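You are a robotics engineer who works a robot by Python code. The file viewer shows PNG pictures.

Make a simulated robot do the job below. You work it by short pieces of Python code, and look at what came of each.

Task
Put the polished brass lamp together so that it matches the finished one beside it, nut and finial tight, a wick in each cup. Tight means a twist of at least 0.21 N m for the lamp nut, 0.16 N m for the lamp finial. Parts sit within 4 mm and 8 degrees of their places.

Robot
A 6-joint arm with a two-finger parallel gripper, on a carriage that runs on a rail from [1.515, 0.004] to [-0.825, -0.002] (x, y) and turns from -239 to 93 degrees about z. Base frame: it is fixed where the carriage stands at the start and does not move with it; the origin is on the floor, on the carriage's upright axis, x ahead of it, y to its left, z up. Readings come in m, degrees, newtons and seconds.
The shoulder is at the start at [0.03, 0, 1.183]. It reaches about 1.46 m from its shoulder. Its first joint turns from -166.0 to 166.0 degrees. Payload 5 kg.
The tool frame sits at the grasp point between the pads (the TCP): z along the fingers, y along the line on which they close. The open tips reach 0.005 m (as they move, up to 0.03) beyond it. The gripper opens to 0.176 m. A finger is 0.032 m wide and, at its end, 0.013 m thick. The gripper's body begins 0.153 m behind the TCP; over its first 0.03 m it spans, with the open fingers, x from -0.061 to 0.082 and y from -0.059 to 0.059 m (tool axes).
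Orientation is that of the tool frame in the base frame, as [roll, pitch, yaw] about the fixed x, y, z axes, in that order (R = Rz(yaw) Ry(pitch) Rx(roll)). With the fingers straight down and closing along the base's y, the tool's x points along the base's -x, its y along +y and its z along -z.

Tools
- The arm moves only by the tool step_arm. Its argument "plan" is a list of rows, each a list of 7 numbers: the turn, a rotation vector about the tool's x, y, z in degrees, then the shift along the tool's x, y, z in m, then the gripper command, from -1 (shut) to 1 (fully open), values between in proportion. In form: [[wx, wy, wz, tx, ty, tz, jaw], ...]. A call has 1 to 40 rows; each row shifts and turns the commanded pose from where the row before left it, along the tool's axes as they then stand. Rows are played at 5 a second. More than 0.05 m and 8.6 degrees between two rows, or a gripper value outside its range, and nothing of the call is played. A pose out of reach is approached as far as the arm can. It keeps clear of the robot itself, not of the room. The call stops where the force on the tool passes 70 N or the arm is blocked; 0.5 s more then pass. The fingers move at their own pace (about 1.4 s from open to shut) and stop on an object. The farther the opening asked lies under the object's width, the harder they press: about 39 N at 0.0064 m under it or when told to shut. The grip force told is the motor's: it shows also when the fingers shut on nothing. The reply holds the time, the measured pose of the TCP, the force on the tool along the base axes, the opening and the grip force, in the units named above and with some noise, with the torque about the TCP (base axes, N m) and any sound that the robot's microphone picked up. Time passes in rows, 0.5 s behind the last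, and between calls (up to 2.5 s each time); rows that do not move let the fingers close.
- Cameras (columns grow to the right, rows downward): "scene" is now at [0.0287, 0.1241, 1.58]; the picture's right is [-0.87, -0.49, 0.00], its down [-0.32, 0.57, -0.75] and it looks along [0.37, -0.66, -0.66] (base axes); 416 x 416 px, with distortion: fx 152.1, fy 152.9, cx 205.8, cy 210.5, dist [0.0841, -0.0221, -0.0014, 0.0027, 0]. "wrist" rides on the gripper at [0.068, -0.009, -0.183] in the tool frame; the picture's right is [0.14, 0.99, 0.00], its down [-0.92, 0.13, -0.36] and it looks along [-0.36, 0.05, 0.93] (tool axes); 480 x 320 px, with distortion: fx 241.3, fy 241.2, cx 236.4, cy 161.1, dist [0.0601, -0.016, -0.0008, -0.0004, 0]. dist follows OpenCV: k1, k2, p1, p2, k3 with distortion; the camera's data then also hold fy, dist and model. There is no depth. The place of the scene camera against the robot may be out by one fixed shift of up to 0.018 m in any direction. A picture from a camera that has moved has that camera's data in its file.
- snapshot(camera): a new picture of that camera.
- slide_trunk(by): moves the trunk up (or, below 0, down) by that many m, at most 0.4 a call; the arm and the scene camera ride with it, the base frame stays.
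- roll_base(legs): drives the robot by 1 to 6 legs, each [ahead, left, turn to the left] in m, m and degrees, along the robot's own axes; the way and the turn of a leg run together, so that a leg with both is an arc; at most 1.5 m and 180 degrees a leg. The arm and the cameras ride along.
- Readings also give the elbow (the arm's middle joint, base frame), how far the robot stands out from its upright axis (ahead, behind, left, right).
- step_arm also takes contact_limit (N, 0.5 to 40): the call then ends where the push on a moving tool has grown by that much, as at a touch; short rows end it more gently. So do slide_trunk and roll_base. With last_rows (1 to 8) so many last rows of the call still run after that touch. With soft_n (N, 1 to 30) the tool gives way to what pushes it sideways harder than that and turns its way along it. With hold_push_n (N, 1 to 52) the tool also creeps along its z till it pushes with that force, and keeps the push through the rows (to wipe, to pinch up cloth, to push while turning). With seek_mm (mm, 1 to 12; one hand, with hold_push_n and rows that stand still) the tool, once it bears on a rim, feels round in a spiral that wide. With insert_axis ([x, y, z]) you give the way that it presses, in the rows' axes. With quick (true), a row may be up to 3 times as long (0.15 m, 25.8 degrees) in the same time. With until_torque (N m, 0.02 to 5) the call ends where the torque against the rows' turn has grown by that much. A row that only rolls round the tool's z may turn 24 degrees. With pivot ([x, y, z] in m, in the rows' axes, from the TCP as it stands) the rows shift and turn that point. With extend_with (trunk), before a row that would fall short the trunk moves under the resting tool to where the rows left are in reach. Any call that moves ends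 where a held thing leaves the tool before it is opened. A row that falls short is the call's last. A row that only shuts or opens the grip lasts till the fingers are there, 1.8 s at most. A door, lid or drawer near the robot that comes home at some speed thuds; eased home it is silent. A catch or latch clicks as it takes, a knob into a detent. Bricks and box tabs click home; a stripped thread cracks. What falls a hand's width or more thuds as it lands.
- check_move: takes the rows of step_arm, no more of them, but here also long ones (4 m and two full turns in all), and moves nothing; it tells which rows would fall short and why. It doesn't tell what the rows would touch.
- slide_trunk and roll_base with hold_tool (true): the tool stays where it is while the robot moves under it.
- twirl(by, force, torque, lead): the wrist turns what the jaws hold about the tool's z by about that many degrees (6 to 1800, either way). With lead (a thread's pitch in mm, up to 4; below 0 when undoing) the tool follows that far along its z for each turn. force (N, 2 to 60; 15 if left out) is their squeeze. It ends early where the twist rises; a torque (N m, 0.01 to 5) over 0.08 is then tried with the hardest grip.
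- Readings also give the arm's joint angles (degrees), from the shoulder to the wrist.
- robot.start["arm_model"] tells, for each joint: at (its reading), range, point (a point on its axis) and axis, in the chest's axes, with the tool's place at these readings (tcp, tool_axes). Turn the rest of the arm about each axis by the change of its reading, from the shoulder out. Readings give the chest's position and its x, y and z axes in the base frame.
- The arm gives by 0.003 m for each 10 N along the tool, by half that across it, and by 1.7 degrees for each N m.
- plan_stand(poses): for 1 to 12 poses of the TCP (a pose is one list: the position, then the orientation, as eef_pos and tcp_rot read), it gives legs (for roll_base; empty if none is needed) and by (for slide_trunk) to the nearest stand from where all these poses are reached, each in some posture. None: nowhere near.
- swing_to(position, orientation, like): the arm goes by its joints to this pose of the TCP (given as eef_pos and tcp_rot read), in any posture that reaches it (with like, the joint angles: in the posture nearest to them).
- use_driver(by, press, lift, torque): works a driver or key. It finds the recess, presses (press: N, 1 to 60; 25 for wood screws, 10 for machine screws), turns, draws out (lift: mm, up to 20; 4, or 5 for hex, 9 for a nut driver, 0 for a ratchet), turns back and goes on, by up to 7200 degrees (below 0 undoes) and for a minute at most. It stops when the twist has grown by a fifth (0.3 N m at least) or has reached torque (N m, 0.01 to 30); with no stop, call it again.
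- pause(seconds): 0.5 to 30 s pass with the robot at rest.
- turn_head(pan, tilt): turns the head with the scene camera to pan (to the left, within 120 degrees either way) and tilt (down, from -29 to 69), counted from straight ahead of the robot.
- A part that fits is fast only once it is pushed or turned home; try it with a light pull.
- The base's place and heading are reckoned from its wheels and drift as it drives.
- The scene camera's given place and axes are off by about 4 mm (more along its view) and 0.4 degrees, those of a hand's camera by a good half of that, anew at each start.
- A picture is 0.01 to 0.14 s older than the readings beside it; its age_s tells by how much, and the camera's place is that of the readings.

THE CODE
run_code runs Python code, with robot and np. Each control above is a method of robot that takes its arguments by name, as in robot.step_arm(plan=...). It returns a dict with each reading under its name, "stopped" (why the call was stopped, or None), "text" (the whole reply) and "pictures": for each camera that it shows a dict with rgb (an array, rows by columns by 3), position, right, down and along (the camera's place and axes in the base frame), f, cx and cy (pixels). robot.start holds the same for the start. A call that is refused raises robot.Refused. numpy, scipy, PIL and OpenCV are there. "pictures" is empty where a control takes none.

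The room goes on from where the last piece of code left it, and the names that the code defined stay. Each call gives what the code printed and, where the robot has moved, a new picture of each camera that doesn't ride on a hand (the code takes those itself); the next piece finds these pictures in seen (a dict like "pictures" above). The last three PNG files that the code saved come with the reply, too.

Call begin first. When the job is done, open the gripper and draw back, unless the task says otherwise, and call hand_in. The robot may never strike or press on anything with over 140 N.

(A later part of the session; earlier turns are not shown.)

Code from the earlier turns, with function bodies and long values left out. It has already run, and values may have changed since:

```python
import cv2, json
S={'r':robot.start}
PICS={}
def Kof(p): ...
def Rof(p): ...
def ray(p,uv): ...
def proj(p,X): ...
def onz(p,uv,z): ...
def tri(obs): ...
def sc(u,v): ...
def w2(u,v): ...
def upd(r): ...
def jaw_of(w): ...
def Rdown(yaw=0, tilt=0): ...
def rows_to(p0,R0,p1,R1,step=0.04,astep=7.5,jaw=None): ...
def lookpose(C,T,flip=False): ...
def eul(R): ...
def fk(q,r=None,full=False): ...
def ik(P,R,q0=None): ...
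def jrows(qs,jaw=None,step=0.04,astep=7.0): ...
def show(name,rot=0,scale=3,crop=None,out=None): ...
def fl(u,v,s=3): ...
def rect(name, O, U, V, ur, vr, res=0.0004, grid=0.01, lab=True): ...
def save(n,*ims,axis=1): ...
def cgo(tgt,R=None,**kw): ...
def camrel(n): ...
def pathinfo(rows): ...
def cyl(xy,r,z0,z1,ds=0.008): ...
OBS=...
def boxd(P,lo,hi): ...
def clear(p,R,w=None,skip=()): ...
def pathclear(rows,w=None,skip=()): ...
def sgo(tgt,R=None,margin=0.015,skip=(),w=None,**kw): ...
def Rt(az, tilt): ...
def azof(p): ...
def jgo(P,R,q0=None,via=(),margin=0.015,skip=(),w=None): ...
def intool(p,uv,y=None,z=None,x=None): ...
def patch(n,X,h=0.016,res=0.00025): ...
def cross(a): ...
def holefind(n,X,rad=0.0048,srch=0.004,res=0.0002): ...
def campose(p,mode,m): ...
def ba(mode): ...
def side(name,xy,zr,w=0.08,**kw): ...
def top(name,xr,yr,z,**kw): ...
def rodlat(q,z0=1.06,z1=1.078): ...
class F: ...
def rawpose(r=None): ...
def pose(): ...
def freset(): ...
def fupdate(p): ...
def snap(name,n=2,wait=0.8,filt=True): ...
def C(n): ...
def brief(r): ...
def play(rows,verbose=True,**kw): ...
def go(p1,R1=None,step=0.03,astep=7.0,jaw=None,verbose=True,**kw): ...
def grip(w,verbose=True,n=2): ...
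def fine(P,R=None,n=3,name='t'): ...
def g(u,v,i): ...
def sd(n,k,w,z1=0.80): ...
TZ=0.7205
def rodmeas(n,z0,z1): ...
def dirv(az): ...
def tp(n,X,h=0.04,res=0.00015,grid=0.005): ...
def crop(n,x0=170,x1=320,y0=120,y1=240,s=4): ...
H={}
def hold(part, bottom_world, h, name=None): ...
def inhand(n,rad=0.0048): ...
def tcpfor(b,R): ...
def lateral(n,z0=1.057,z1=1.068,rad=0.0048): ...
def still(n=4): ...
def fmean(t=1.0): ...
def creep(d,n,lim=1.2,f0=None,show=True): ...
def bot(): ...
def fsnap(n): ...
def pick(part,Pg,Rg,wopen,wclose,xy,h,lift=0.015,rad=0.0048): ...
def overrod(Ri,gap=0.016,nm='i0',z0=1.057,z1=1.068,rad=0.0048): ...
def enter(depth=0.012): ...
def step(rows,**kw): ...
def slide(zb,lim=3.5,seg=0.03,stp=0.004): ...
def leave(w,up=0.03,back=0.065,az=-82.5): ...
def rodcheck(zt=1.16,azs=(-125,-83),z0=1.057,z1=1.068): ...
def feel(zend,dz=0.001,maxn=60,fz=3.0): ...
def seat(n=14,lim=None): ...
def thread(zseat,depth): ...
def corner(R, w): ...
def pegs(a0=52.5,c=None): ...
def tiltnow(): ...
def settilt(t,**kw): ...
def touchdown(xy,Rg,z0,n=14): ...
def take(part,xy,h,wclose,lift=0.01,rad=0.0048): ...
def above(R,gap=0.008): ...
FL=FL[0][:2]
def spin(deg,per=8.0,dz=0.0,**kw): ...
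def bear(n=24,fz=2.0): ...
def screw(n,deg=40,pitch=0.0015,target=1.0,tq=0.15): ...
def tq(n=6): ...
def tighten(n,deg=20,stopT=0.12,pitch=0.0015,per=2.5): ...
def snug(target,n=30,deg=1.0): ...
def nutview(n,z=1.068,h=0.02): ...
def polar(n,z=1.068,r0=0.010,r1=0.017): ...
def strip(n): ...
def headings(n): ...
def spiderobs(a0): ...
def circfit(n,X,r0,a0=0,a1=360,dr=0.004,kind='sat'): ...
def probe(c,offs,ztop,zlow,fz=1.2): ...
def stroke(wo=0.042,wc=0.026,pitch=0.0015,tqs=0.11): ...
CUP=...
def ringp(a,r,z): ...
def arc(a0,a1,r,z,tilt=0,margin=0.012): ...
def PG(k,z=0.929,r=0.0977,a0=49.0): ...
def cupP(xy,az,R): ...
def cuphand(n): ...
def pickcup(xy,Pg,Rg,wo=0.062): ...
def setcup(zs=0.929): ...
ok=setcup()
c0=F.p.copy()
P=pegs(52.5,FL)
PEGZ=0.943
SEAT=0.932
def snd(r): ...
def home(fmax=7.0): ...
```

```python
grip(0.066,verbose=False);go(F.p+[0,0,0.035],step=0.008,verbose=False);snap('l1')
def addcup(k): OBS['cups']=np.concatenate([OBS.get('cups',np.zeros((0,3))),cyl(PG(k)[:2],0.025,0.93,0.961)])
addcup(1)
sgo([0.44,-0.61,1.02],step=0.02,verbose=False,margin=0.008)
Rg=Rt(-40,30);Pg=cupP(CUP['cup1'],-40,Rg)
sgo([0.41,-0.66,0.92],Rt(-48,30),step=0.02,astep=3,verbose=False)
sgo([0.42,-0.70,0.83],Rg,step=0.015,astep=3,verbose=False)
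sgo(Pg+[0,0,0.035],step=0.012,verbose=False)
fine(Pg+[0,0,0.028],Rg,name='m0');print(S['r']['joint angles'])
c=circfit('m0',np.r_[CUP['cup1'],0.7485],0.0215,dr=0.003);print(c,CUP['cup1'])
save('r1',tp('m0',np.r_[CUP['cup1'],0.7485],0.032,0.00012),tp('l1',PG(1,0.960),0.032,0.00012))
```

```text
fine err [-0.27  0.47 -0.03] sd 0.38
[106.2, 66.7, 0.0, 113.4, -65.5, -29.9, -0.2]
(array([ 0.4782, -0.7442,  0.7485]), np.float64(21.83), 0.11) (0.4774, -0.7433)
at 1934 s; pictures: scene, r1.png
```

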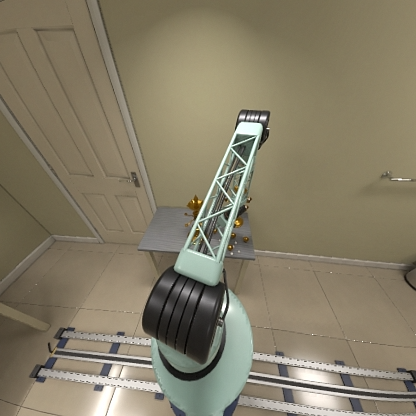

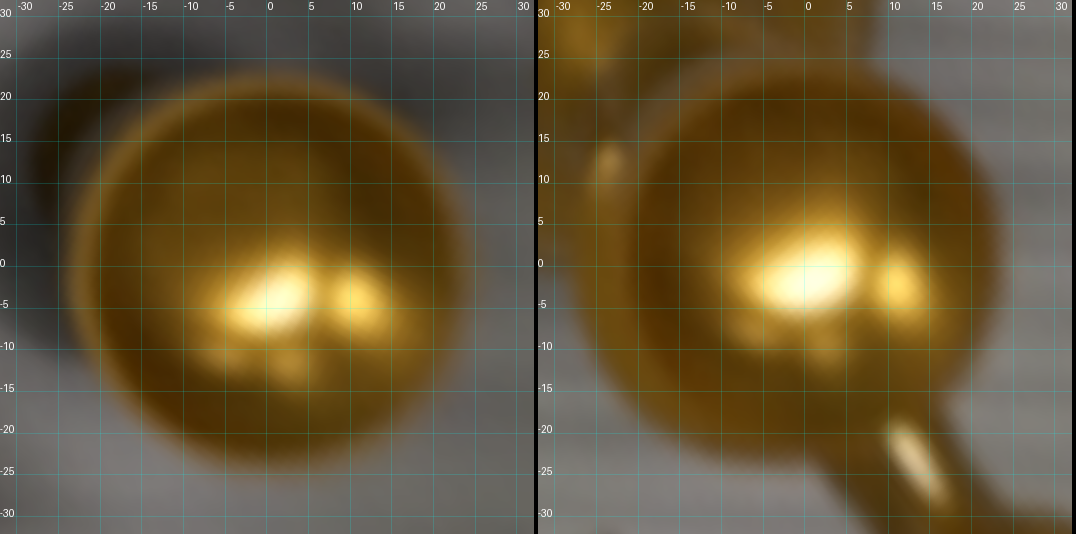

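```python
xy=np.array([0.4778,-0.7437]);Pg=cupP(xy,-40,Rg)
pickcup(xy,Pg,Rg,0.066)
assert 0.044<S['r']['opening']<0.052
sgo([0.42,-0.70,0.83],step=0.012,verbose=False);sgo([0.41,-0.66,0.92],Rt(-55,30),step=0.015,astep=3,verbose=False)
sgo([0.42,-0.62,1.08],Rt(-80,30),step=0.02,astep=3,verbose=False)
sgo([0.46,-0.61,1.22],Rt(-88,30),step=0.02,astep=3,verbose=False);print(S['r']['joint angles'])
sgo([0.72,-0.60,1.22],Rt(-90,30),step=0.02,astep=3,verbose=False);print(S['r']['joint angles'])
Rg=Rt(-120,30)
sgo([0.73,-0.58,1.10],Rt(-110,30),step=0.02,astep=3,verbose=False)
sgo(tcpfor(np.r_[PG(0)[:2]+0.02*dirv(49)[:2],PEGZ+0.04],Rg),Rg,step=0.015,astep=3,verbose=False)
fine(tcpfor(np.r_[PG(0)[:2],PEGZ+0.018],Rg),Rg,n=4,name='i0');print(S['r']['joint angles']);cuphand('i0')
save('r2',side('i0',PG(0)[:2],(0.90,1.02),0.035,res=0.00016,grid=0.005))
```

```text
fine err [-0.04  0.17 -0.17] sd 0.33
[ 0.0197 -0.0001  0.0455]
p0 rim off: ahead -0.68, y -0.54  r 21.8 e 0.15
t 1940.2 est [ 0.4735 -0.74    0.7697] pos [0.4731, -0.7387, 0.7695] rot [180.0, 29.9, 139.9] F [-0.14, -0.12, 0.08] open 0.0477 gf 29.0 stop None
p1 rim off: ahead -0.77, y 0.13  r 21.8 e 0.21
t 1944.1 est [ 0.4736 -0.7401  0.7996] pos [0.4742, -0.74, 0.7992] rot [-180.0, 29.9, 139.9] F [-0.18, -0.14, -0.92] open 0.0477 gf 29.2 stop None
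p2 rim off: ahead -1.44, y 0.38  r 22.3 e 0.29
[99.5, 19.3, 0.0, 141.9, -28.1, -12.0, 17.5]
[66.5, 20.5, 0.0, 139.2, 55.8, -13.6, -34.5]
fine err [-0.47 -0.05 -0.21] sd 0.34
[63.0, 44.9, 0.0, 136.1, 56.4, -30.4, 1.4]
i0 rim off: ahead -1.33, y -0.15  r 22.4 e 0.36
at 1964 s; pictures: scene, r1.png, r2.png
```

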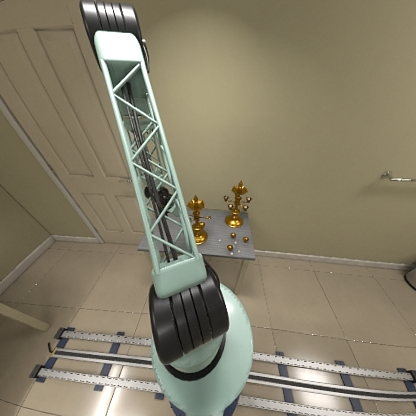

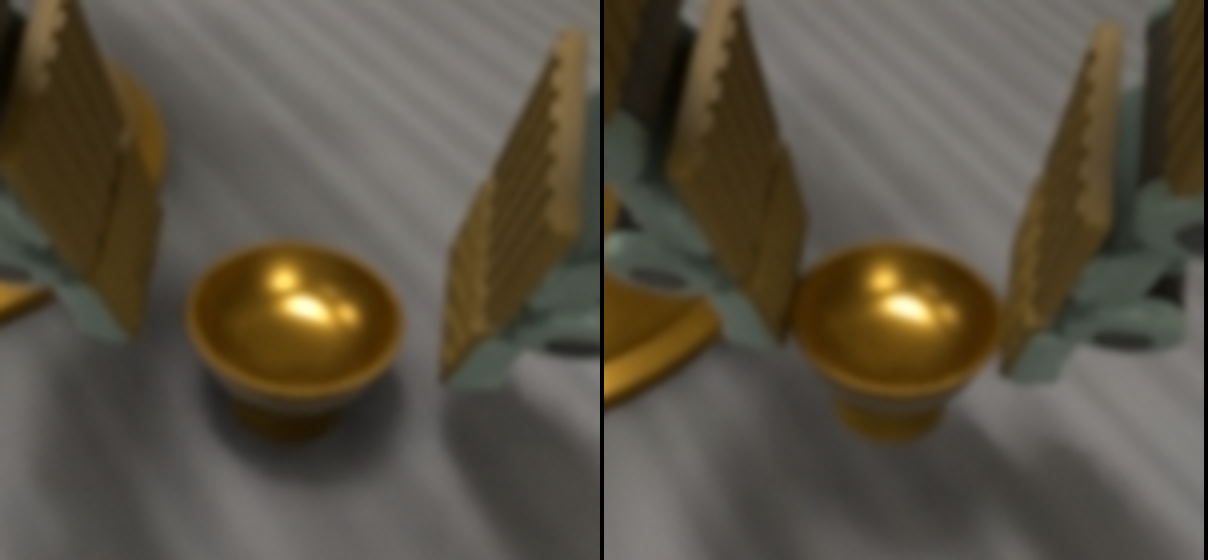

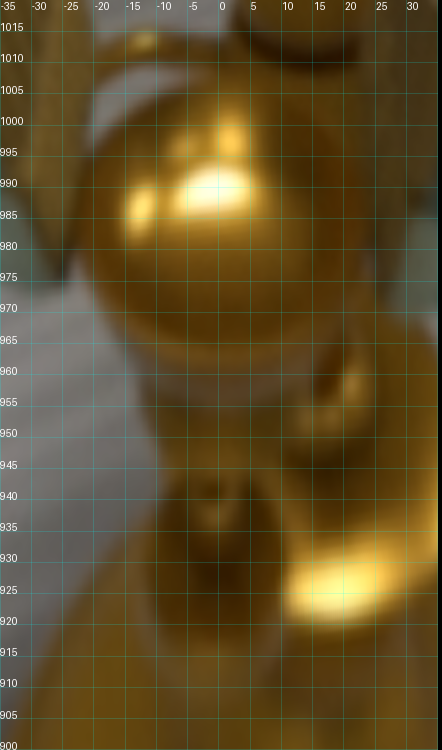

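```python
go(F.p+0.0007*dirv(-120)+0.0005*np.array([0.866,-0.5,0]),verbose=False)
def finishcup(k,wo=0.066):
    ok=setcup(SEAT);print(ok)
    if not ok: return False
    home(5.5)
    grip(wo,verbose=False);go(F.p+[0,0,0.035],step=0.008,verbose=False);snap('l%d'%k);addcup(k)
    print('cup centre off',(circfit('l%d'%k,PG(k,0.960),0.0215,dr=0.003)[0]-PG(k,0.960))*1000)
    save('r1',crop('i1',y0=100,y1=270),tp('l%d'%k,PG(k,0.960),0.032,0.00012));return True
print(finishcup(0))
```

```text
[ 0.6799 -0.6147  0.942 ] [ 0.4 -0.1  1.3]
   [ 0.6799 -0.6147  0.9415] [0.2 0.3 1.6]
i1 rim off: ahead -1.53, y -0.37  r 22.6 e 0.36
bottom [ 0.6799 -0.6147  0.9415]
False
False
at 1976 s; pictures: scene
```

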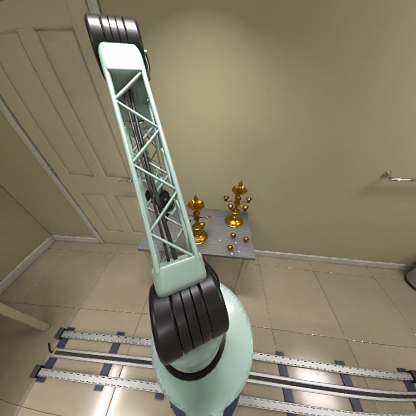

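```python
c=bot()[:2].copy()
ring=[(0.8,0.9),(1.3,-0.3),(-0.4,1.2),(-1.2,0.2),(0.4,-1.2),(-0.8,-1.0)]
if probe(c,ring,0.9445,0.9395,fz=1.0):
    def setcup(zs=0.932,start=True):
        if start: go(F.p+[0,0,PEGZ+0.004-bot()[2]],step=0.003,verbose=False);S['f0']=fmean(1.5)
        for i in range(30):
            df=fmean(0.7)-S['f0']*[0,0,1];lat=np.hypot(*df[:2]);d=np.zeros(3)
            if np.linalg.norm(df)>0.7: print('  ',np.round(bot(),4),np.round(df,1))
            if df[2]>1.6 and (lat<0.7 or bot()[2]<zs+0.003): break
            if lat>0.6: d[:2]=df[:2]/lat*min(0.0005,lat*0.0004)
            if df[2]<1.6: d[2]=-0.001 if df[2]<0.6 else -0.0005
            step(rows_to(*pose(),F.p+d,F.R))
            if bot()[2]<zs-0.004: break
        fsnap('i1');cuphand('i1');print('bottom',bot());return bot()[2]<zs+0.003
    def finishcup(k,wo=0.066,start=True):
        ok=setcup(SEAT,start);print(ok)
        if not ok and bot()[2]>0.939:
            ok=probe(bot()[:2].copy(),ring,0.9445,0.9395,fz=1.0) and setcup(SEAT,False)
        if not ok: return False
        home(5.5)
        grip(wo,verbose=False);go(F.p+[0,0,0.035],step=0.008,verbose=False);snap('l%d'%k);addcup(k)
        print('cup centre off',(circfit('l%d'%k,PG(k,0.960),0.0215,dr=0.003)[0]-PG(k,0.960))*1000)
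        save('r1',crop('i1',y0=100,y1=270),tp('l%d'%k,PG(k,0.960),0.032,0.00012));return True
    print(finishcup(0,start=False))
```

```text
(0.8, 0.9) [ 0.6807 -0.6138  0.941 ] [ 1.  -0.2  1.7] HIT
(1.3, -0.3) [ 0.6812 -0.615   0.9389] [2.4 0.6 0.6] free
   [ 0.6812 -0.615   0.9389] [2.5 1.  0.6]
   [ 0.6817 -0.6148  0.9379] [1.  0.3 0.3]
   [ 0.682  -0.6147  0.9369] [-0.6  1.8  0. ]
   [ 0.6819 -0.6142  0.9319] [-0.9  1.6  1.9]
i1 rim off: ahead -1.72, y -0.51  r 22.6 e 0.34
bottom [ 0.6819 -0.6142  0.9319]
True
  push [ 0.6819 -0.6142  0.9312] 0.9822 [-0.5  2.4  4. ]
  push [ 0.6819 -0.6142  0.9305] 0.9822 [-0.6  2.7  4. ]
  push [ 0.6819 -0.6142  0.9298] 0.9814 [1.9 3.6 9.1]
  rest [ 0.6819 -0.6142  0.9319] [2.7 1.4 0.4]
cup centre off [0.9862 0.9594 0.    ]
True
at 2008 s; pictures: scene, r1.png
```

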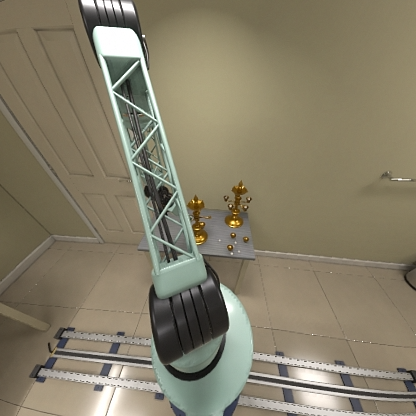

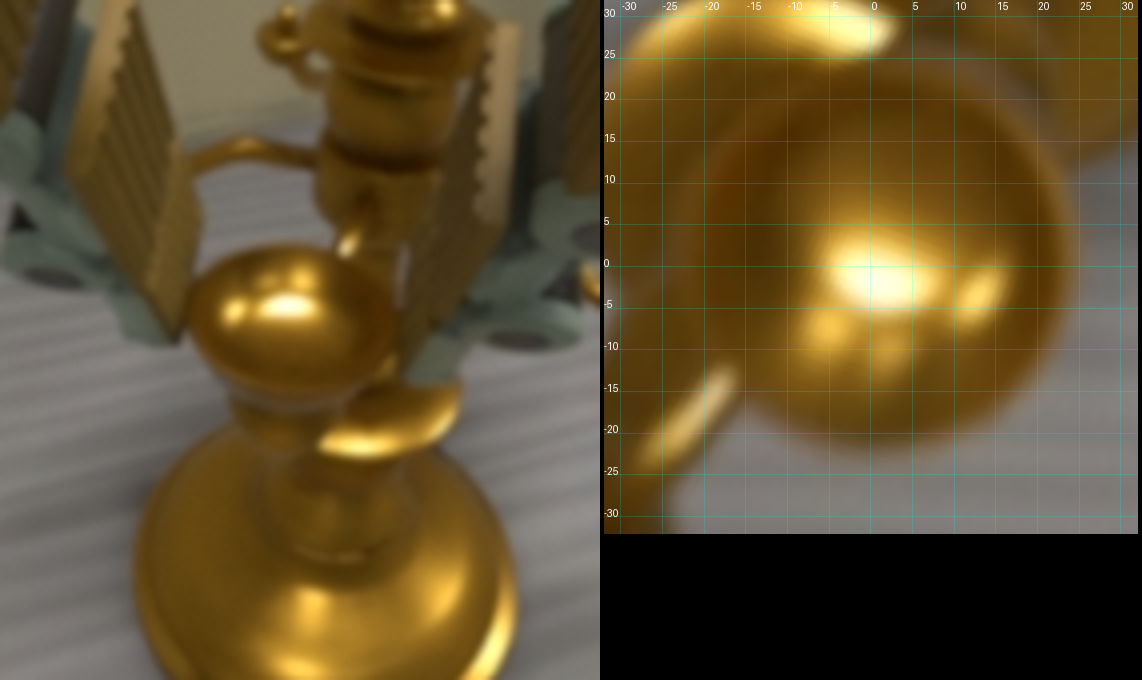

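```python
sgo([0.74,-0.58,1.07],Rt(-105,30),step=0.02,astep=3,verbose=False,margin=0.008)
sgo([0.78,-0.60,1.10],Rt(-75,30),step=0.02,astep=3,verbose=False);settilt(0)
sgo([0.76,-0.60,1.25],Rt(-90,0),verbose=False)
sgo([0.37,-0.64,1.25],verbose=False)
r=upd(robot.slide_trunk(by=-0.2));freset();brief(r);print(r['joint angles'],r['chest position'])
Rg=Rt(-90,0)
sgo(np.r_[CUP['cup4'],0.86]+[0,0.02,0],Rg,verbose=False);sgo(np.r_[CUP['cup4'],0.82],Rg,verbose=False,step=0.012)
for az in range(-180,91,30):
    print(az,{k:{j:min(clear(np.r_[CUP[k],0.766],Rt(az,0),0.064)[j]) for j in('lamp','spider')} for k in('cup4','cup5')})
fine(np.r_[CUP['cup4'],0.80],Rg,n=4,name='m0');print(S['r']['joint angles'])
c=circfit('m0',np.r_[CUP['cup4'],0.7485],0.0215,dr=0.003);print(c,CUP['cup4'])
show('m0',2,2)
```

```text
[67.4, 35.7, 0.0, 119.5, -0.3, 24.8, 0.5]
t 2023.3 est [ 0.3687 -0.6404  1.0523] pos [0.3687, -0.6404, 1.0523] rot [-180.0, -0.3, 90.1] F [0.2, 1.0, -0.1] open 0.0656 gf 0.0 stop None
[103.9, 25.4, 0.0, 113.4, -0.1, 41.4, -13.5] [0.4958, 0.0016, 1.1403]
-180 {'cup4': {'lamp': 0.017, 'spider': 0.084}, 'cup5': {'lamp': 0.042, 'spider': 0.183}}
-150 {'cup4': {'lamp': 0.003, 'spider': 0.083}, 'cup5': {'lamp': 0.039, 'spider': 0.183}}
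-120 {'cup4': {'lamp': 0.003, 'spider': 0.094}, 'cup5': {'lamp': 0.023, 'spider': 0.197}}
-90 {'cup4': {'lamp': 0.022, 'spider': 0.112}, 'cup5': {'lamp': 0.049, 'spider': 0.211}}
-60 {'cup4': {'lamp': 0.002, 'spider': 0.093}, 'cup5': {'lamp': 0.044, 'spider': 0.19}}
-30 {'cup4': {'lamp': 0.005, 'spider': 0.098}, 'cup5': {'lamp': 0.021, 'spider': 0.201}}
0 {'cup4': {'lamp': 0.017, 'spider': 0.119}, 'cup5': {'lamp': 0.042, 'spider': 0.218}}
30 {'cup4': {'lamp': 0.001, 'spider': 0.096}, 'cup5': {'lamp': 0.039, 'spider': 0.192}}
60 {'cup4': {'lamp': 0.0, 'spider': 0.094}, 'cup5': {'lamp': 0.016, 'spider': 0.197}}
90 {'cup4': {'lamp': 0.0, 'spider': 0.112}, 'cup5': {'lamp': 0.014, 'spider': 0.211}}
fine err [0.25 0.1  0.01] sd 0.34
[106.2, 47.6, 0.0, 108.9, 0.1, 23.5, -16.0]
(array([ 0.3224, -0.7086,  0.7485]), np.float64(21.85), 0.19) (0.3229, -0.7083)
at 2031 s; pictures: scene, m0.png
```

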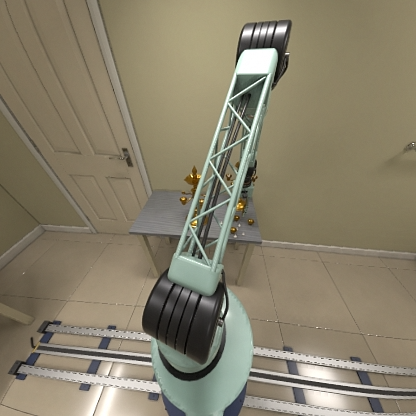

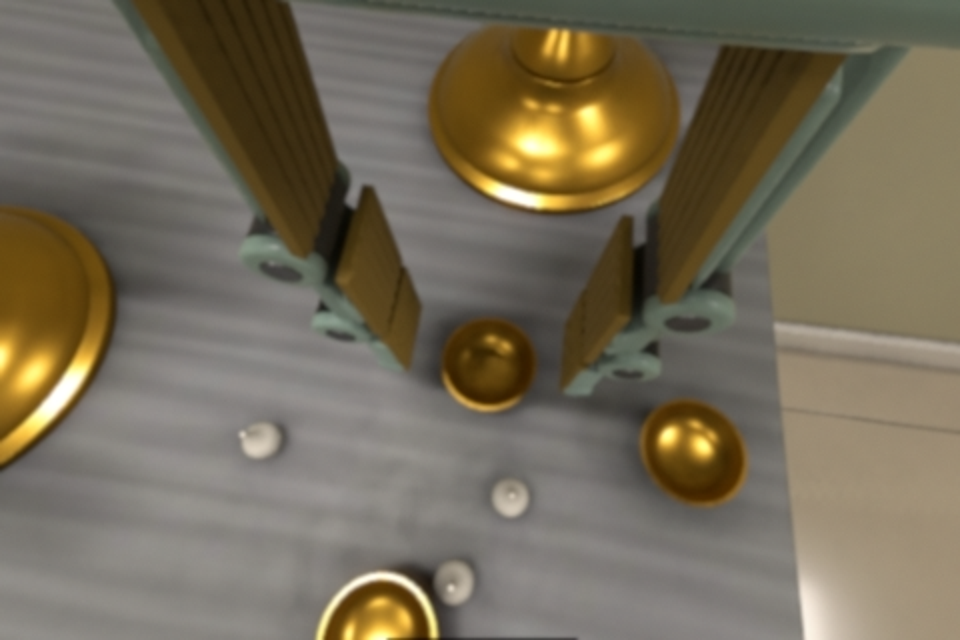

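```python
xy=(c[0][:2]+CUP['cup4'])/2
pickcup(xy,np.r_[xy,0.766],Rg,0.066)
assert 0.044<S['r']['opening']<0.052
sgo([0.35,-0.68,0.83],step=0.012,verbose=False);sgo([0.40,-0.67,1.04],step=0.02,verbose=False)
sgo([0.44,-0.69,1.04],Rt(-35,0),astep=5,verbose=False);sgo(ringp(193,0.135,1.04),Rt(13,0),astep=5,verbose=False)
arc(193,260,0.12,1.035)
def overpeg(k,Rg,margin=0.008):
    f=-Rg[:,0]
    d=cuphand('p2');H['b'][0]-=0.5*(d@(-PICS['p2']['filt'][1][:,0]))
    sgo(tcpfor(np.r_[PG(k)[:2],PEGZ+0.03],Rg),Rg,step=0.012,verbose=False,margin=margin)
    fine(tcpfor(np.r_[PG(k)[:2],PEGZ+0.008],Rg),Rg,n=5,name='i0');print(S['r']['joint angles'],clear(F.p-[0,0,0.02],F.R,0.066));cuphand('i0')
Rg=Rt(80,0);overpeg(3,Rg)
print(finishcup(3))
```

```text
fine err [-0.17 -0.06 -0.09] sd 0.33
[0.0001 0.0002 0.0454]
p0 rim off: ahead 0.19, y -0.18  r 22.0 e 0.24
t 2037.2 est [ 0.3225 -0.7085  0.7659] pos [0.3223, -0.7091, 0.7655] rot [-179.9, 0.0, 90.0] F [0.05, 0.06, 0.02] open 0.0483 gf 29.9 stop None
p1 rim off: ahead 0.23, y -0.50  r 22.1 e 0.28
t 2041.3 est [ 0.3229 -0.7088  0.796 ] pos [0.3229, -0.7103, 0.7965] rot [-179.9, 0.0, 90.0] F [0.49, -0.16, -1.12] open 0.0483 gf 30.4 stop None
p2 rim off: ahead 0.07, y -0.35  r 21.9 e 0.20
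p2 rim off: ahead 0.07, y -0.35  r 21.9 e 0.20
fine err [0.1  0.02 0.09] sd 0.32
[84.4, 37.1, 0.0, 98.2, 0.4, 44.5, -164.6] {'rod': (0.054, 0.075), 'base': (0.35, 0.177), 'lamp': (0.177, 0.146), 'wall': (0.149, 0.223), 'stack': (0.02, 0.015), 'spider': (0.186, 0.022), 'cups': (0.189, 0.131)}
i0 rim off: ahead -2.15, y 0.15  r 22.4 e 0.42
   [ 0.6078 -0.7849  0.936 ] [-0.  -1.   0.2]
   [ 0.608  -0.7855  0.932 ] [ 0.5 -2.3  1.5]
   [ 0.6081 -0.7859  0.9315] [ 0.6 -1.2  3.1]
i1 rim off: ahead -2.14, y 0.09  r 22.4 e 0.37
bottom [ 0.6081 -0.7859  0.9315]
True
  push [ 0.6081 -0.7859  0.9308] 0.9784 [ 0.  -0.5  3.8]
  push [ 0.6081 -0.7859  0.9301] 0.9783 [ 0.3 -0.4  6.3]
  rest [ 0.6081 -0.7859  0.9315] [-0.1 -0.3  3.9]
cup centre off [-1.053  -2.1497  0.    ]
True
at 2088 s; pictures: scene, r1.png
```

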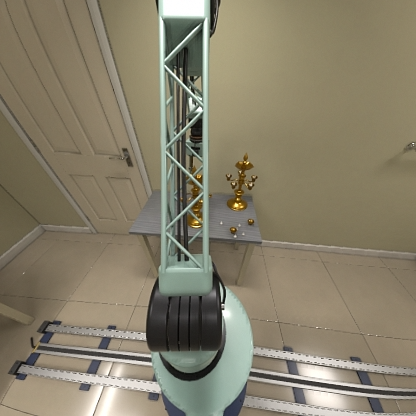

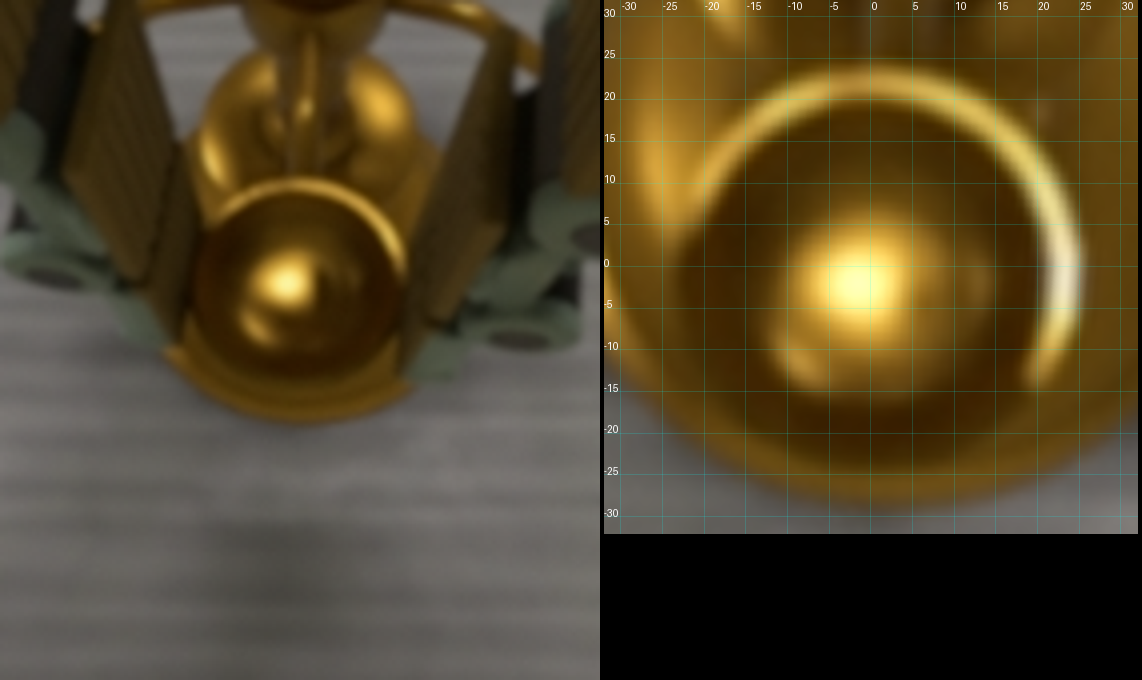

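```python
sgo(ringp(260,0.12,1.04),verbose=False,margin=0.008);arc(260,193,0.125,1.04)
sgo([0.44,-0.68,1.05],Rt(-35,0),verbose=False)
Rg=Rt(-90,0);sgo([0.34,-0.65,1.05],Rg,verbose=False)
sgo(np.r_[CUP['cup5'],0.98]+[0,0.01,0],Rg,verbose=False);sgo(np.r_[CUP['cup5'],0.82],Rg,verbose=False,step=0.02)
fine(np.r_[CUP['cup5'],0.80],Rg,n=4,name='m0');print(S['r']['joint angles'])
c=circfit('m0',np.r_[CUP['cup5'],0.7485],0.0215,dr=0.003);print(c,CUP['cup5']);assert np.linalg.norm(c[0][:2]-CUP['cup5'])<0.0025
xy=(c[0][:2]+CUP['cup5'])/2
pickcup(xy,np.r_[xy,0.766],Rg,0.066)
assert 0.044<S['r']['opening']<0.052
sgo([0.23,-0.66,0.85],step=0.012,verbose=False);sgo([0.30,-0.62,1.05],step=0.02,verbose=False)
sgo([0.46,-0.58,1.05],Rt(-70,0),step=0.02,verbose=False);sgo(ringp(121,0.14,1.05),Rt(-59,0),step=0.02,verbose=False)
arc(121,-23,0.125,1.05)
Rg=Rt(-203,0);overpeg(4,Rg)
print(finishcup(4))
```

```text
fine err [-0.04 -0.1  -0.04] sd 0.34
[114.3, 47.9, 0.0, 107.8, 0.8, 24.4, -24.7]
(array([ 0.2235, -0.6806,  0.7485]), np.float64(21.74), 0.2) (0.224, -0.68)
fine err [ 0.1   0.1  -0.09] sd 0.33
[-0.0001 -0.0001  0.0454]
p0 rim off: ahead -0.10, y -0.40  r 22.0 e 0.40
t 2111.2 est [ 0.2238 -0.6802  0.7659] pos [0.2242, -0.6798, 0.7661] rot [-180.0, 0.0, 90.0] F [0.11, 0.03, -0.18] open 0.0482 gf 30.0 stop None
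p1 rim off: ahead -0.24, y -0.84  r 22.1 e 0.40
t 2115.2 est [ 0.2241 -0.6799  0.7958] pos [0.2244, -0.6798, 0.7959] rot [-180.0, 0.0, 90.0] F [0.17, -0.01, -0.91] open 0.0482 gf 30.3 stop None
p2 rim off: ahead -0.69, y -0.36  r 22.3 e 0.28
p2 rim off: ahead -0.69, y -0.36  r 22.3 e 0.28
fine err [-0.01 -0.15  0.14] sd 0.32
[76.4, 34.5, 0.0, 103.8, 0.2, 41.9, 126.8] {'rod': (0.055, 0.079), 'base': (0.35, 0.178), 'lamp': (0.281, 0.272), 'wall': (0.224, 0.239), 'stack': (0.023, 0.016), 'spider': (0.187, 0.021), 'cups': (0.169, 0.042)}
i0 rim off: ahead -0.94, y 1.32  r 22.3 e 0.24
   [ 0.7061 -0.7259  0.939 ] [ 0.7 -2.  -0.2]
   [ 0.7063 -0.7264  0.932 ] [1.  1.8 3.8]
i1 rim off: ahead -0.46, y 1.47  r 22.5 e 0.39
bottom [ 0.7063 -0.7264  0.932 ]
True
  push [ 0.7063 -0.7264  0.9313] 0.9786 [0.5 0.6 5.6]
  rest [ 0.7063 -0.7264  0.9325] [-0.2  0.5  3.4]
cup centre off [ 0.5997 -2.3412  0.    ]
True
at 2162 s; pictures: scene, r1.png
```

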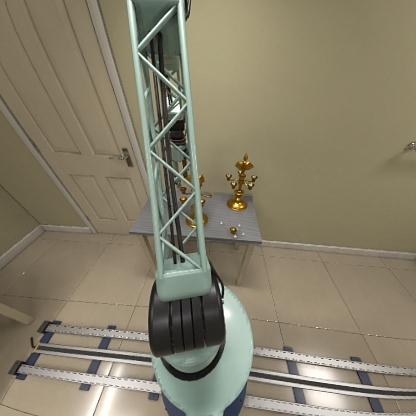

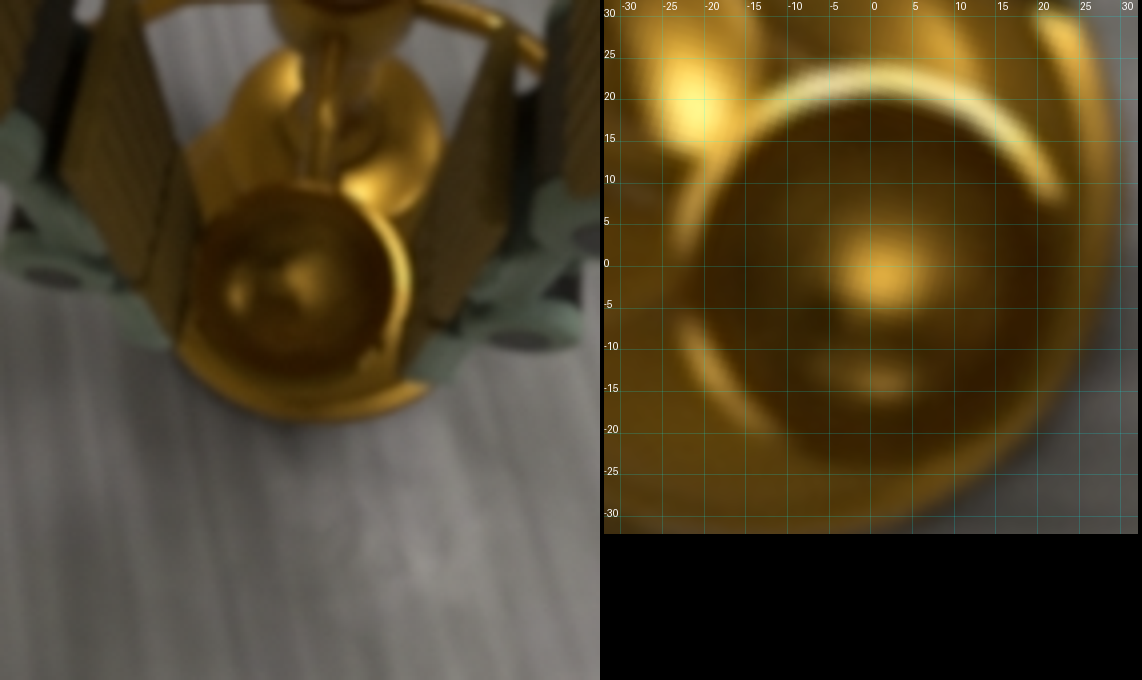

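```python
sgo(ringp(-23,0.12,1.05),verbose=False,margin=0.008);arc(-23,121,0.13,1.05)
Rg=Rt(-107,0);sgo([0.45,-0.57,1.05],Rt(-80,0),verbose=False);grip(0.06,verbose=False)
sgo(np.r_[CUP['cup3'],0.98],Rg,verbose=False);sgo(np.r_[CUP['cup3'],0.83],Rg,verbose=False,step=0.02)
fine(np.r_[CUP['cup3'],0.80],Rg,n=4,name='m0');print(S['r']['joint angles'])
c=circfit('m0',np.r_[CUP['cup3'],0.7485],0.0215,dr=0.003);print(c,CUP['cup3'])
save('r1',rect(C('m0'),np.r_[c[0][:2],0.735],Rg[:,1],Rg[:,0],(-.075,.075),(-.065,.065),res=0.0002))
```

```text
fine err [-0.27 -0.02 -0.11] sd 0.34
[106.8, 43.2, 0.0, 125.3, 0.3, 11.7, 0.2]
(array([ 0.3517, -0.5882,  0.7485]), np.float64(21.93), 0.21) (0.3517, -0.5874)
at 2179 s; pictures: scene, r1.png
```

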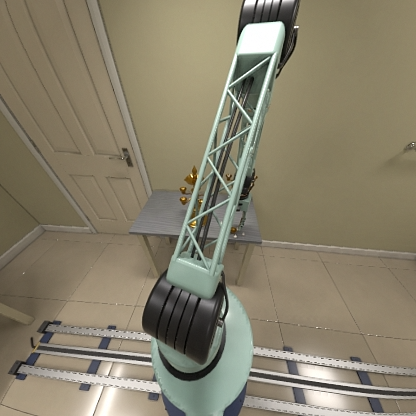

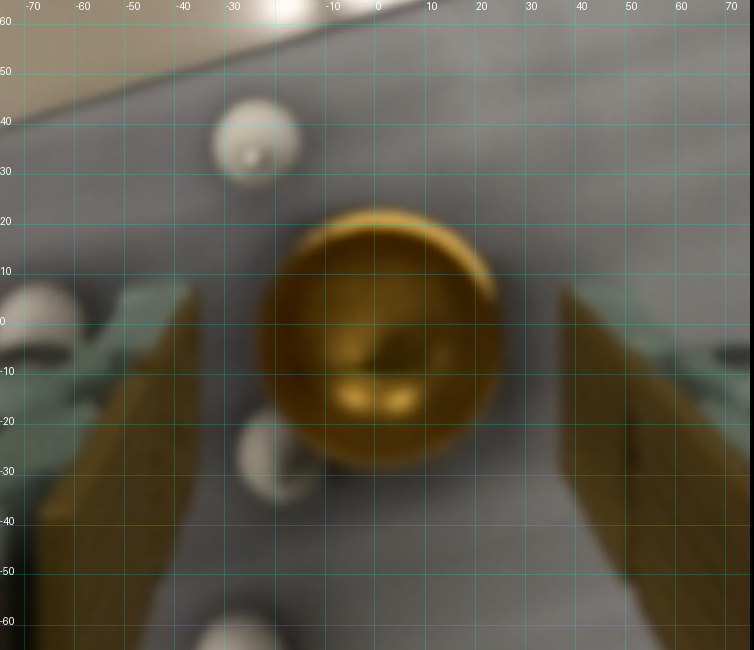

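```python
xy=(c[0][:2]+CUP['cup3'])/2
pickcup(xy,np.r_[xy,0.768],Rg,0.06)
assert 0.044<S['r']['opening']<0.052
snap('u1',wait=0)
sgo(F.p+[0,0,0.05],step=0.012,verbose=False);sgo([0.38,-0.62,1.05],step=0.02,verbose=False)
sgo([0.44,-0.68,1.05],Rt(-45,0),astep=5,verbose=False);sgo(ringp(193,0.13,1.04),Rt(13,0),astep=5,verbose=False)
Rg=Rt(13,0);overpeg(2,Rg)
print(finishcup(2))
```

```text
fine err [-0.11  0.1  -0.03] sd 0.33
[-0.0001  0.0001  0.0475]
p0 rim off: ahead 0.34, y -0.53  r 22.1 e 0.28
t 2185.1 est [ 0.3516 -0.5877  0.768 ] pos [0.3511, -0.5883, 0.7677] rot [-179.6, 0.1, 72.9] F [-0.37, 0.16, -0.23] open 0.0484 gf 30.6 stop None
p1 rim off: ahead 0.35, y -0.98  r 22.4 e 0.44
t 2189.2 est [ 0.3518 -0.5875  0.7979] pos [0.3515, -0.5873, 0.7976] rot [-179.6, 0.1, 72.9] F [0.01, -0.01, -1.07] open 0.0484 gf 30.6 stop None
p2 rim off: ahead 0.20, y -0.30  r 21.8 e 0.20
p2 rim off: ahead 0.20, y -0.30  r 21.8 e 0.20
fine err [-0.03 -0.26  0.07] sd 0.32
[90.5, 31.9, 0.0, 109.1, -0.3, 39.1, -103.0] {'rod': (0.057, 0.08), 'base': (0.352, 0.18), 'lamp': (0.136, 0.134), 'wall': (0.247, 0.254), 'stack': (0.022, 0.017), 'spider': (0.189, 0.023), 'cups': (0.171, 0.043)}
i0 rim off: ahead -0.72, y -0.52  r 21.3 e 0.25
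   [ 0.5209 -0.7098  0.934 ] [-0.7  0.2 -0.1]
   [ 0.5207 -0.7097  0.932 ] [-1.9  1.5  0.8]
   [ 0.5203 -0.7094  0.9315] [-0.5  0.8  3.6]
i1 rim off: ahead -1.10, y -1.36  r 22.2 e 0.36
bottom [ 0.5203 -0.7094  0.9315]
True
  push [ 0.5203 -0.7094  0.9308] 0.9805 [-0.8  0.4  3.7]
  push [ 0.5203 -0.7094  0.9301] 0.9799 [-0.5 -1.9  6. ]
  rest [ 0.5203 -0.7094  0.9314] [-0.3  0.1  3.7]
cup centre off [-0.5609 -0.7155  0.    ]
True
at 2235 s; pictures: scene, r1.png
```

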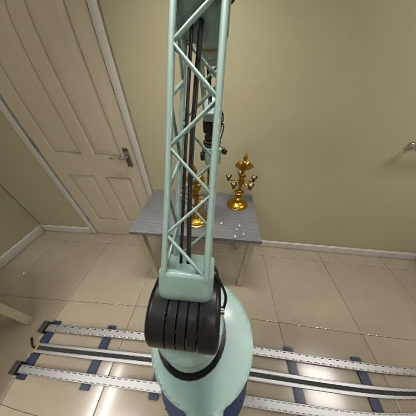

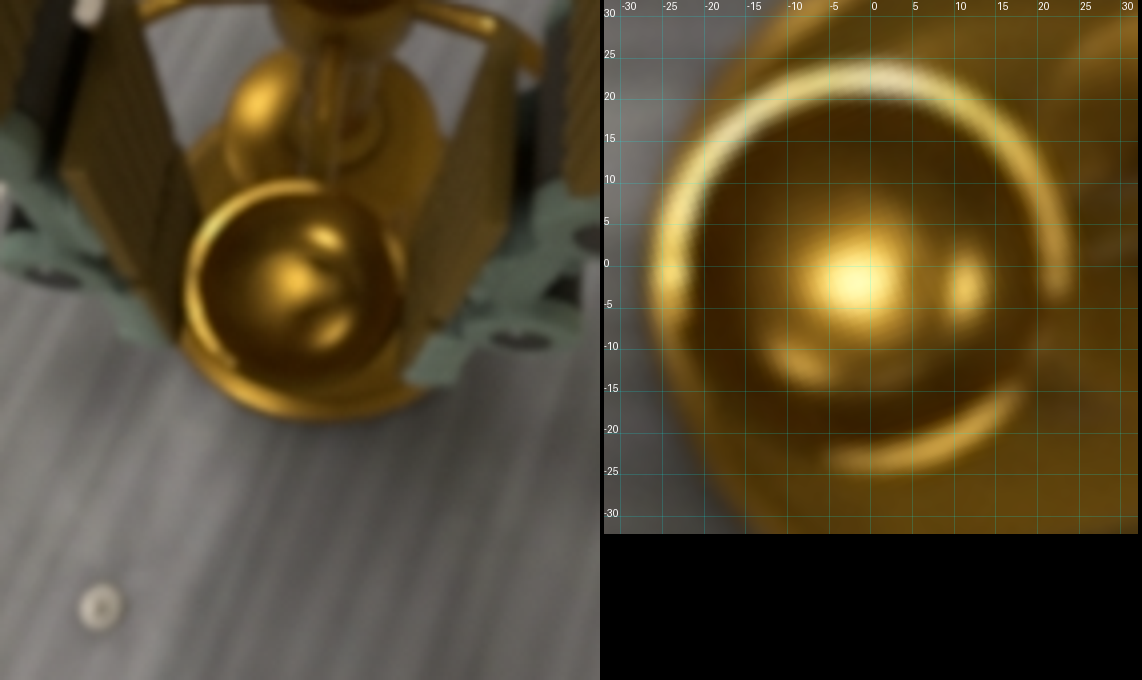

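```python
sgo(ringp(193,0.13,1.05),verbose=False,margin=0.008)
sgo([0.42,-0.66,1.05],Rt(-45,0),verbose=False);sgo([0.35,-0.63,1.0],Rt(-100,0),verbose=False);grip(0.176,verbose=False)
sgo([0.345,-0.625,0.84],verbose=False,step=0.02);fine([0.345,-0.625,0.82],Rt(-100,0),n=4,name='u2')
WK={'w1':(0.430,-0.653),'w2':(0.325,-0.609),'w3':(0.305,-0.646),'w4':(0.285,-0.570),'w5':(0.339,-0.547)}
def wickfit(n,xy):
    q=C(n);X=np.r_[xy,0.7285];h=0.016;res=0.0002
    for it in range(2):
        a=rect(q,X,[1,0,0],[0,1,0],(-h,h),(-h,h),res=res,grid=0).astype(np.float32)
        g=(a[...,0]-a[...,2])/(a[...,0]+a[...,2]+10)*3+a.sum(2)/a.sum(2).max()
        m=int(0.0115/res);yy,xx=np.mgrid[-m:m+1,-m:m+1];rr=np.hypot(xx,yy)*res
        k=-np.tanh((rr-0.0088)/0.0008)*(abs(rr-0.0088)<0.0025);w=(k!=0);k=k-w*k[w].mean()
        c=cv2.filter2D(g,-1,k.astype(np.float32));N=g.shape[0];Y,Xx=np.mgrid[:N,:N];c[np.hypot(Xx*res-h,Y*res-h)>0.006]=-1e9
        i,j=np.unravel_index(c.argmax(),c.shape);X=X+[j*res-h,h-i*res,0]
    return X
for k,xy in WK.items():
    print(k,[np.round(wickfit(n,xy)[:2],4) for n in('u2','u0','d0')]);WK[k]=wickfit('u2',xy)[:2]
save('r1',*[tp('u2',np.r_[xy,0.7285],0.016,0.00012) for xy in WK.values()])
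save('r2',side('c6',WK['w5'],(0.71,0.76),0.015,res=0.00008,grid=0.005),side('c6',WK['w4'],(0.71,0.76),0.015,res=0.00008,grid=0.005))
for az in range(-180,91,30): print(az,{j:min(clear(np.r_[WK['w1'],0.77],Rt(az,0),0.02)[j]) for j in('lamp','spider','cups')})
```

```text
fine err [-0.1   0.34  0.27] sd 0.34
w1 [array([ 0.4316, -0.6586]), array([ 0.4318, -0.658 ]), array([ 0.432 , -0.6576])]
w2 [array([ 0.3254, -0.6096]), array([ 0.3234, -0.6106]), array([ 0.3222, -0.6108])]
w3 [array([ 0.3042, -0.6482]), array([ 0.3042, -0.648 ]), array([ 0.3042, -0.6474])]
w4 [array([ 0.2848, -0.5704]), array([ 0.2844, -0.57  ]), array([ 0.2846, -0.5698])]
w5 [array([ 0.3392, -0.5474]), array([ 0.3384, -0.5456]), array([ 0.3386, -0.5462])]
-180 {'lamp': 0.069, 'spider': 0.0, 'cups': 0.0}
-150 {'lamp': 0.059, 'spider': 0.014, 'cups': 0.0}
-120 {'lamp': 0.085, 'spider': 0.02, 'cups': 0.008}
-90 {'lamp': 0.074, 'spider': 0.013, 'cups': 0.0}
-60 {'lamp': 0.057, 'spider': 0.016, 'cups': 0.0}
-30 {'lamp': 0.08, 'spider': 0.027, 'cups': 0.013}
0 {'lamp': 0.069, 'spider': 0.014, 'cups': 0.0}
30 {'lamp': 0.05, 'spider': 0.014, 'cups': 0.0}
60 {'lamp': 0.05, 'spider': 0.02, 'cups': 0.008}
90 {'lamp': 0.048, 'spider': 0.013, 'cups': 0.0}
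at 2248 s; pictures: scene, r1.png, r2.png
```

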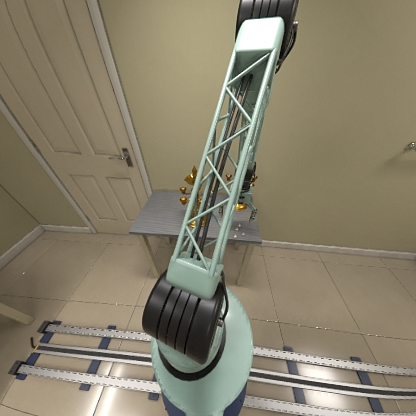

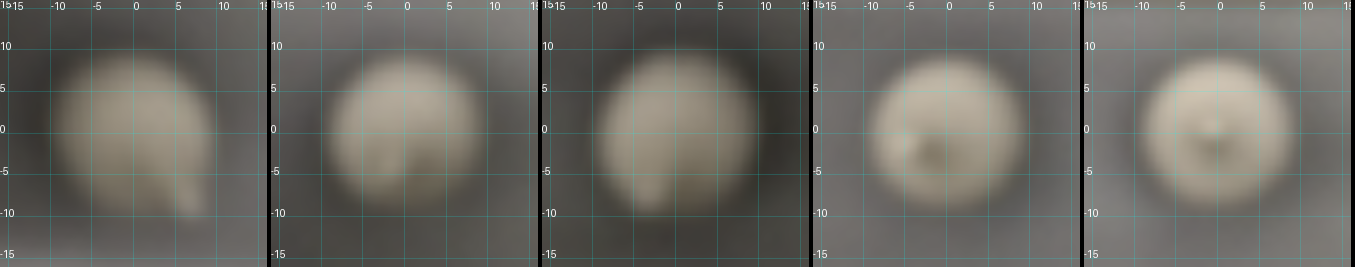

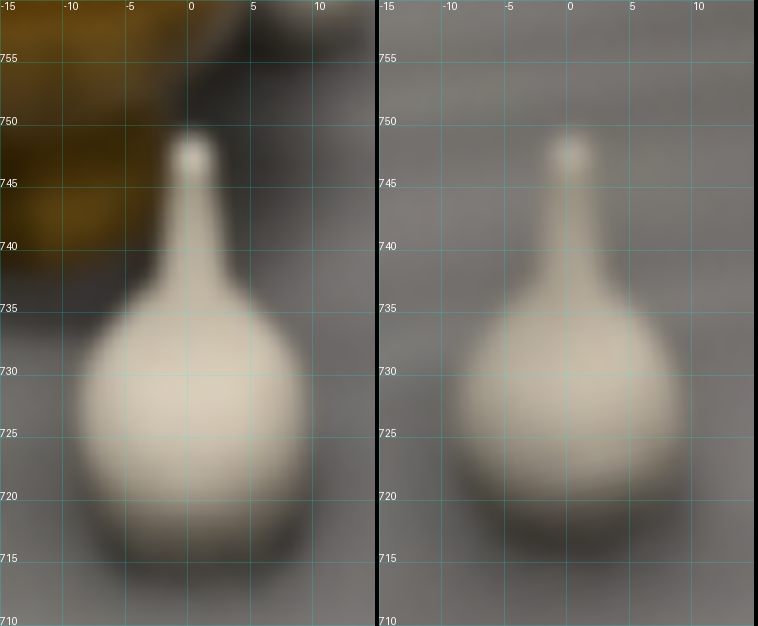

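```python
def pickwick(k,az,th=0,via=None):
    xy=WK[k];Rg=Rt(az,th);tipv=Rg@np.array([0,0,0.029]);Pg=np.r_[xy,0.7385]-tipv
    grip(0.022,verbose=False)
    sgo(Pg+[0,0,0.05],Rg,step=0.02,verbose=False)
    fine(Pg+[0,0,0.022],Rg,n=3,name='m0')
    X=wickfit('m0',xy);print(k,'seen off',np.round((X[:2]-xy)*1000,1),S['r']['joint angles'])
    assert np.linalg.norm(X[:2]-xy)<0.003
    xy=(xy+X[:2])/2;Pg=np.r_[xy,0.7385]-tipv
    r=go(Pg+[0,0,0.005],Rg,step=0.004,contact_limit=2.5,verbose=False);assert not r['stopped']
    fine(Pg,Rg,n=3,name='p0');hold('wick',np.r_[xy,TZ],0.0285);H['b'][1]=0
    grip(0.012,verbose=False);grip(0.001,n=4);fsnap('p1')
    go(F.p+[0,0,0.03],step=0.003,verbose=False);snap('p2');brief(S['r'])
    save('r1',*[crop(n,x0=195,x1=295,y0=140,y1=230,s=5) for n in('p0','p1','p2')])
WK['w5']=np.array([0.3389,-0.5467])
pickwick('w5',-105)
```

```text
fine err [ 0.05  0.04 -0.21] sd 0.35
w5 seen off [ 0.  -0.2] [109.1, 43.2, 0.0, 130.0, 0.4, 6.6, -4.2]
fine err [-0.14  0.08  0.21] sd 0.32
t 2261.6 est [ 0.3388 -0.5467  0.7677] pos [0.3387, -0.5475, 0.7688] rot [179.8, -0.1, 75.1] F [0.16, -0.01, -0.06] open 0.0032 gf 33.3 stop None
t 2265.5 est [ 0.3384 -0.5467  0.7975] pos [0.3377, -0.5464, 0.7971] rot [179.8, -0.1, 75.1] F [0.06, -0.46, -0.04] open 0.0032 gf 32.5 stop None
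at 2266 s; pictures: scene, r1.png
```

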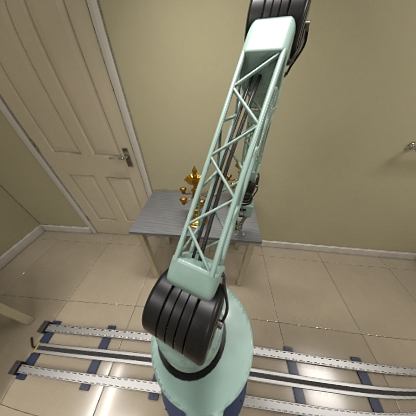

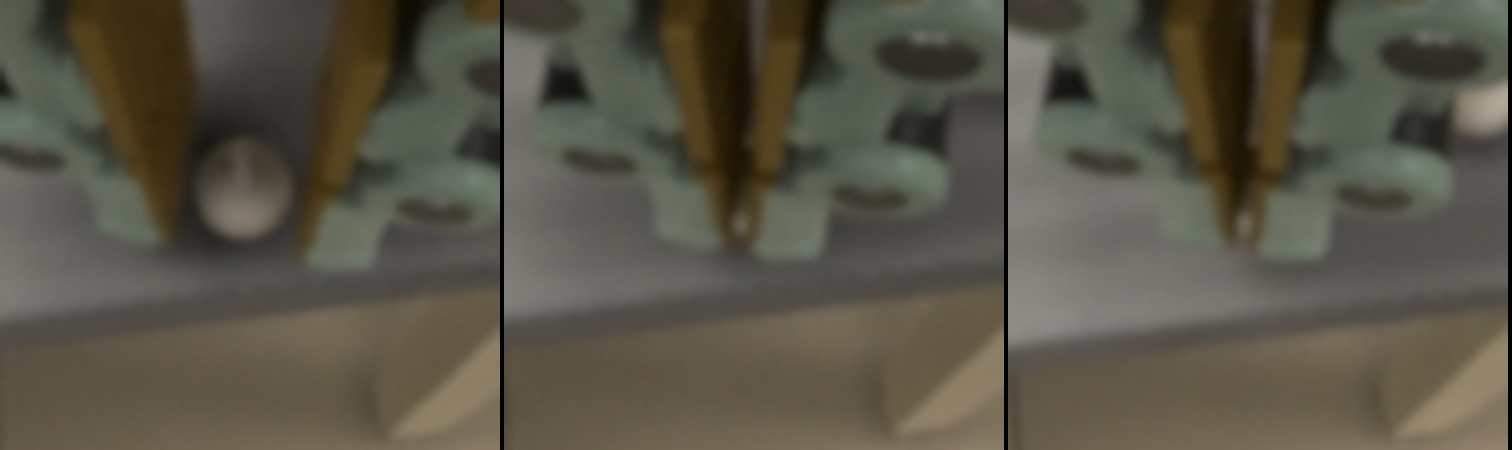

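```python
CC={0:PG(0)[:2]+[0.0009,0.0003],1:PG(1)[:2]+[0.0002,0],2:PG(2)[:2]+[-0.0007,-0.0001],3:PG(3)[:2]+[0.0002,-0.001],4:PG(4)[:2]+[0.0002,-0.0008]}
def putwick(k,Rg,zstop=0.9425):
    sgo(tcpfor(np.r_[CC[k],0.985],Rg),Rg,step=0.012,verbose=False,margin=0.008)
    go(tcpfor(np.r_[CC[k],0.962],Rg),Rg,step=0.005,verbose=False)
    fine(tcpfor(np.r_[CC[k],0.952],Rg),Rg,n=4,name='i0');S['f0']=fmean(1.2);print(S['r']['joint angles'],S['r']['opening'])
    while bot()[2]>zstop:
        step(rows_to(*pose(),F.p+[0,0,-0.0006],F.R));df=fmean(0.7)-S['f0']
        if df[2]>0.9: break
    print('touch',np.round(bot(),4),np.round(df,1))
    if df[2]>0.9: go(F.p+[0,0,0.0005],verbose=False)
    grip(0.016,verbose=False);fsnap('i1')
    go(F.p+[0,0,0.02],step=0.004,verbose=False);grip(0.045,verbose=False);go(F.p+[0,0,0.01],step=0.005,verbose=False);snap('k%d'%k)
    OBS['cups']=np.r_[OBS['cups'],cyl(CC[k],0.003,0.96,0.978)]
    save('r2',crop('i1',x0=195,x1=295,y0=140,y1=230,s=5),tp('k%d'%k,np.r_[CC[k],0.956],0.028,0.00012))
sgo([0.36,-0.57,0.88],step=0.015,verbose=False);sgo([0.42,-0.58,1.06],Rt(-90,0),step=0.02,verbose=False)
sgo(ringp(121,0.14,1.06),Rt(-59,0),step=0.02,verbose=False);arc(121,-23,0.125,1.06)
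putwick(4,Rt(-203,0))
```

```text
fine err [ 0.11  0.01 -0.2 ] sd 0.34
[76.3, 34.4, 0.0, 103.7, 0.1, 41.9, 126.8] 0.0032
touch [ 0.7065 -0.7265  0.9488] [ 0.  -1.1  1.7]
at 2297 s; pictures: scene, r2.png
```

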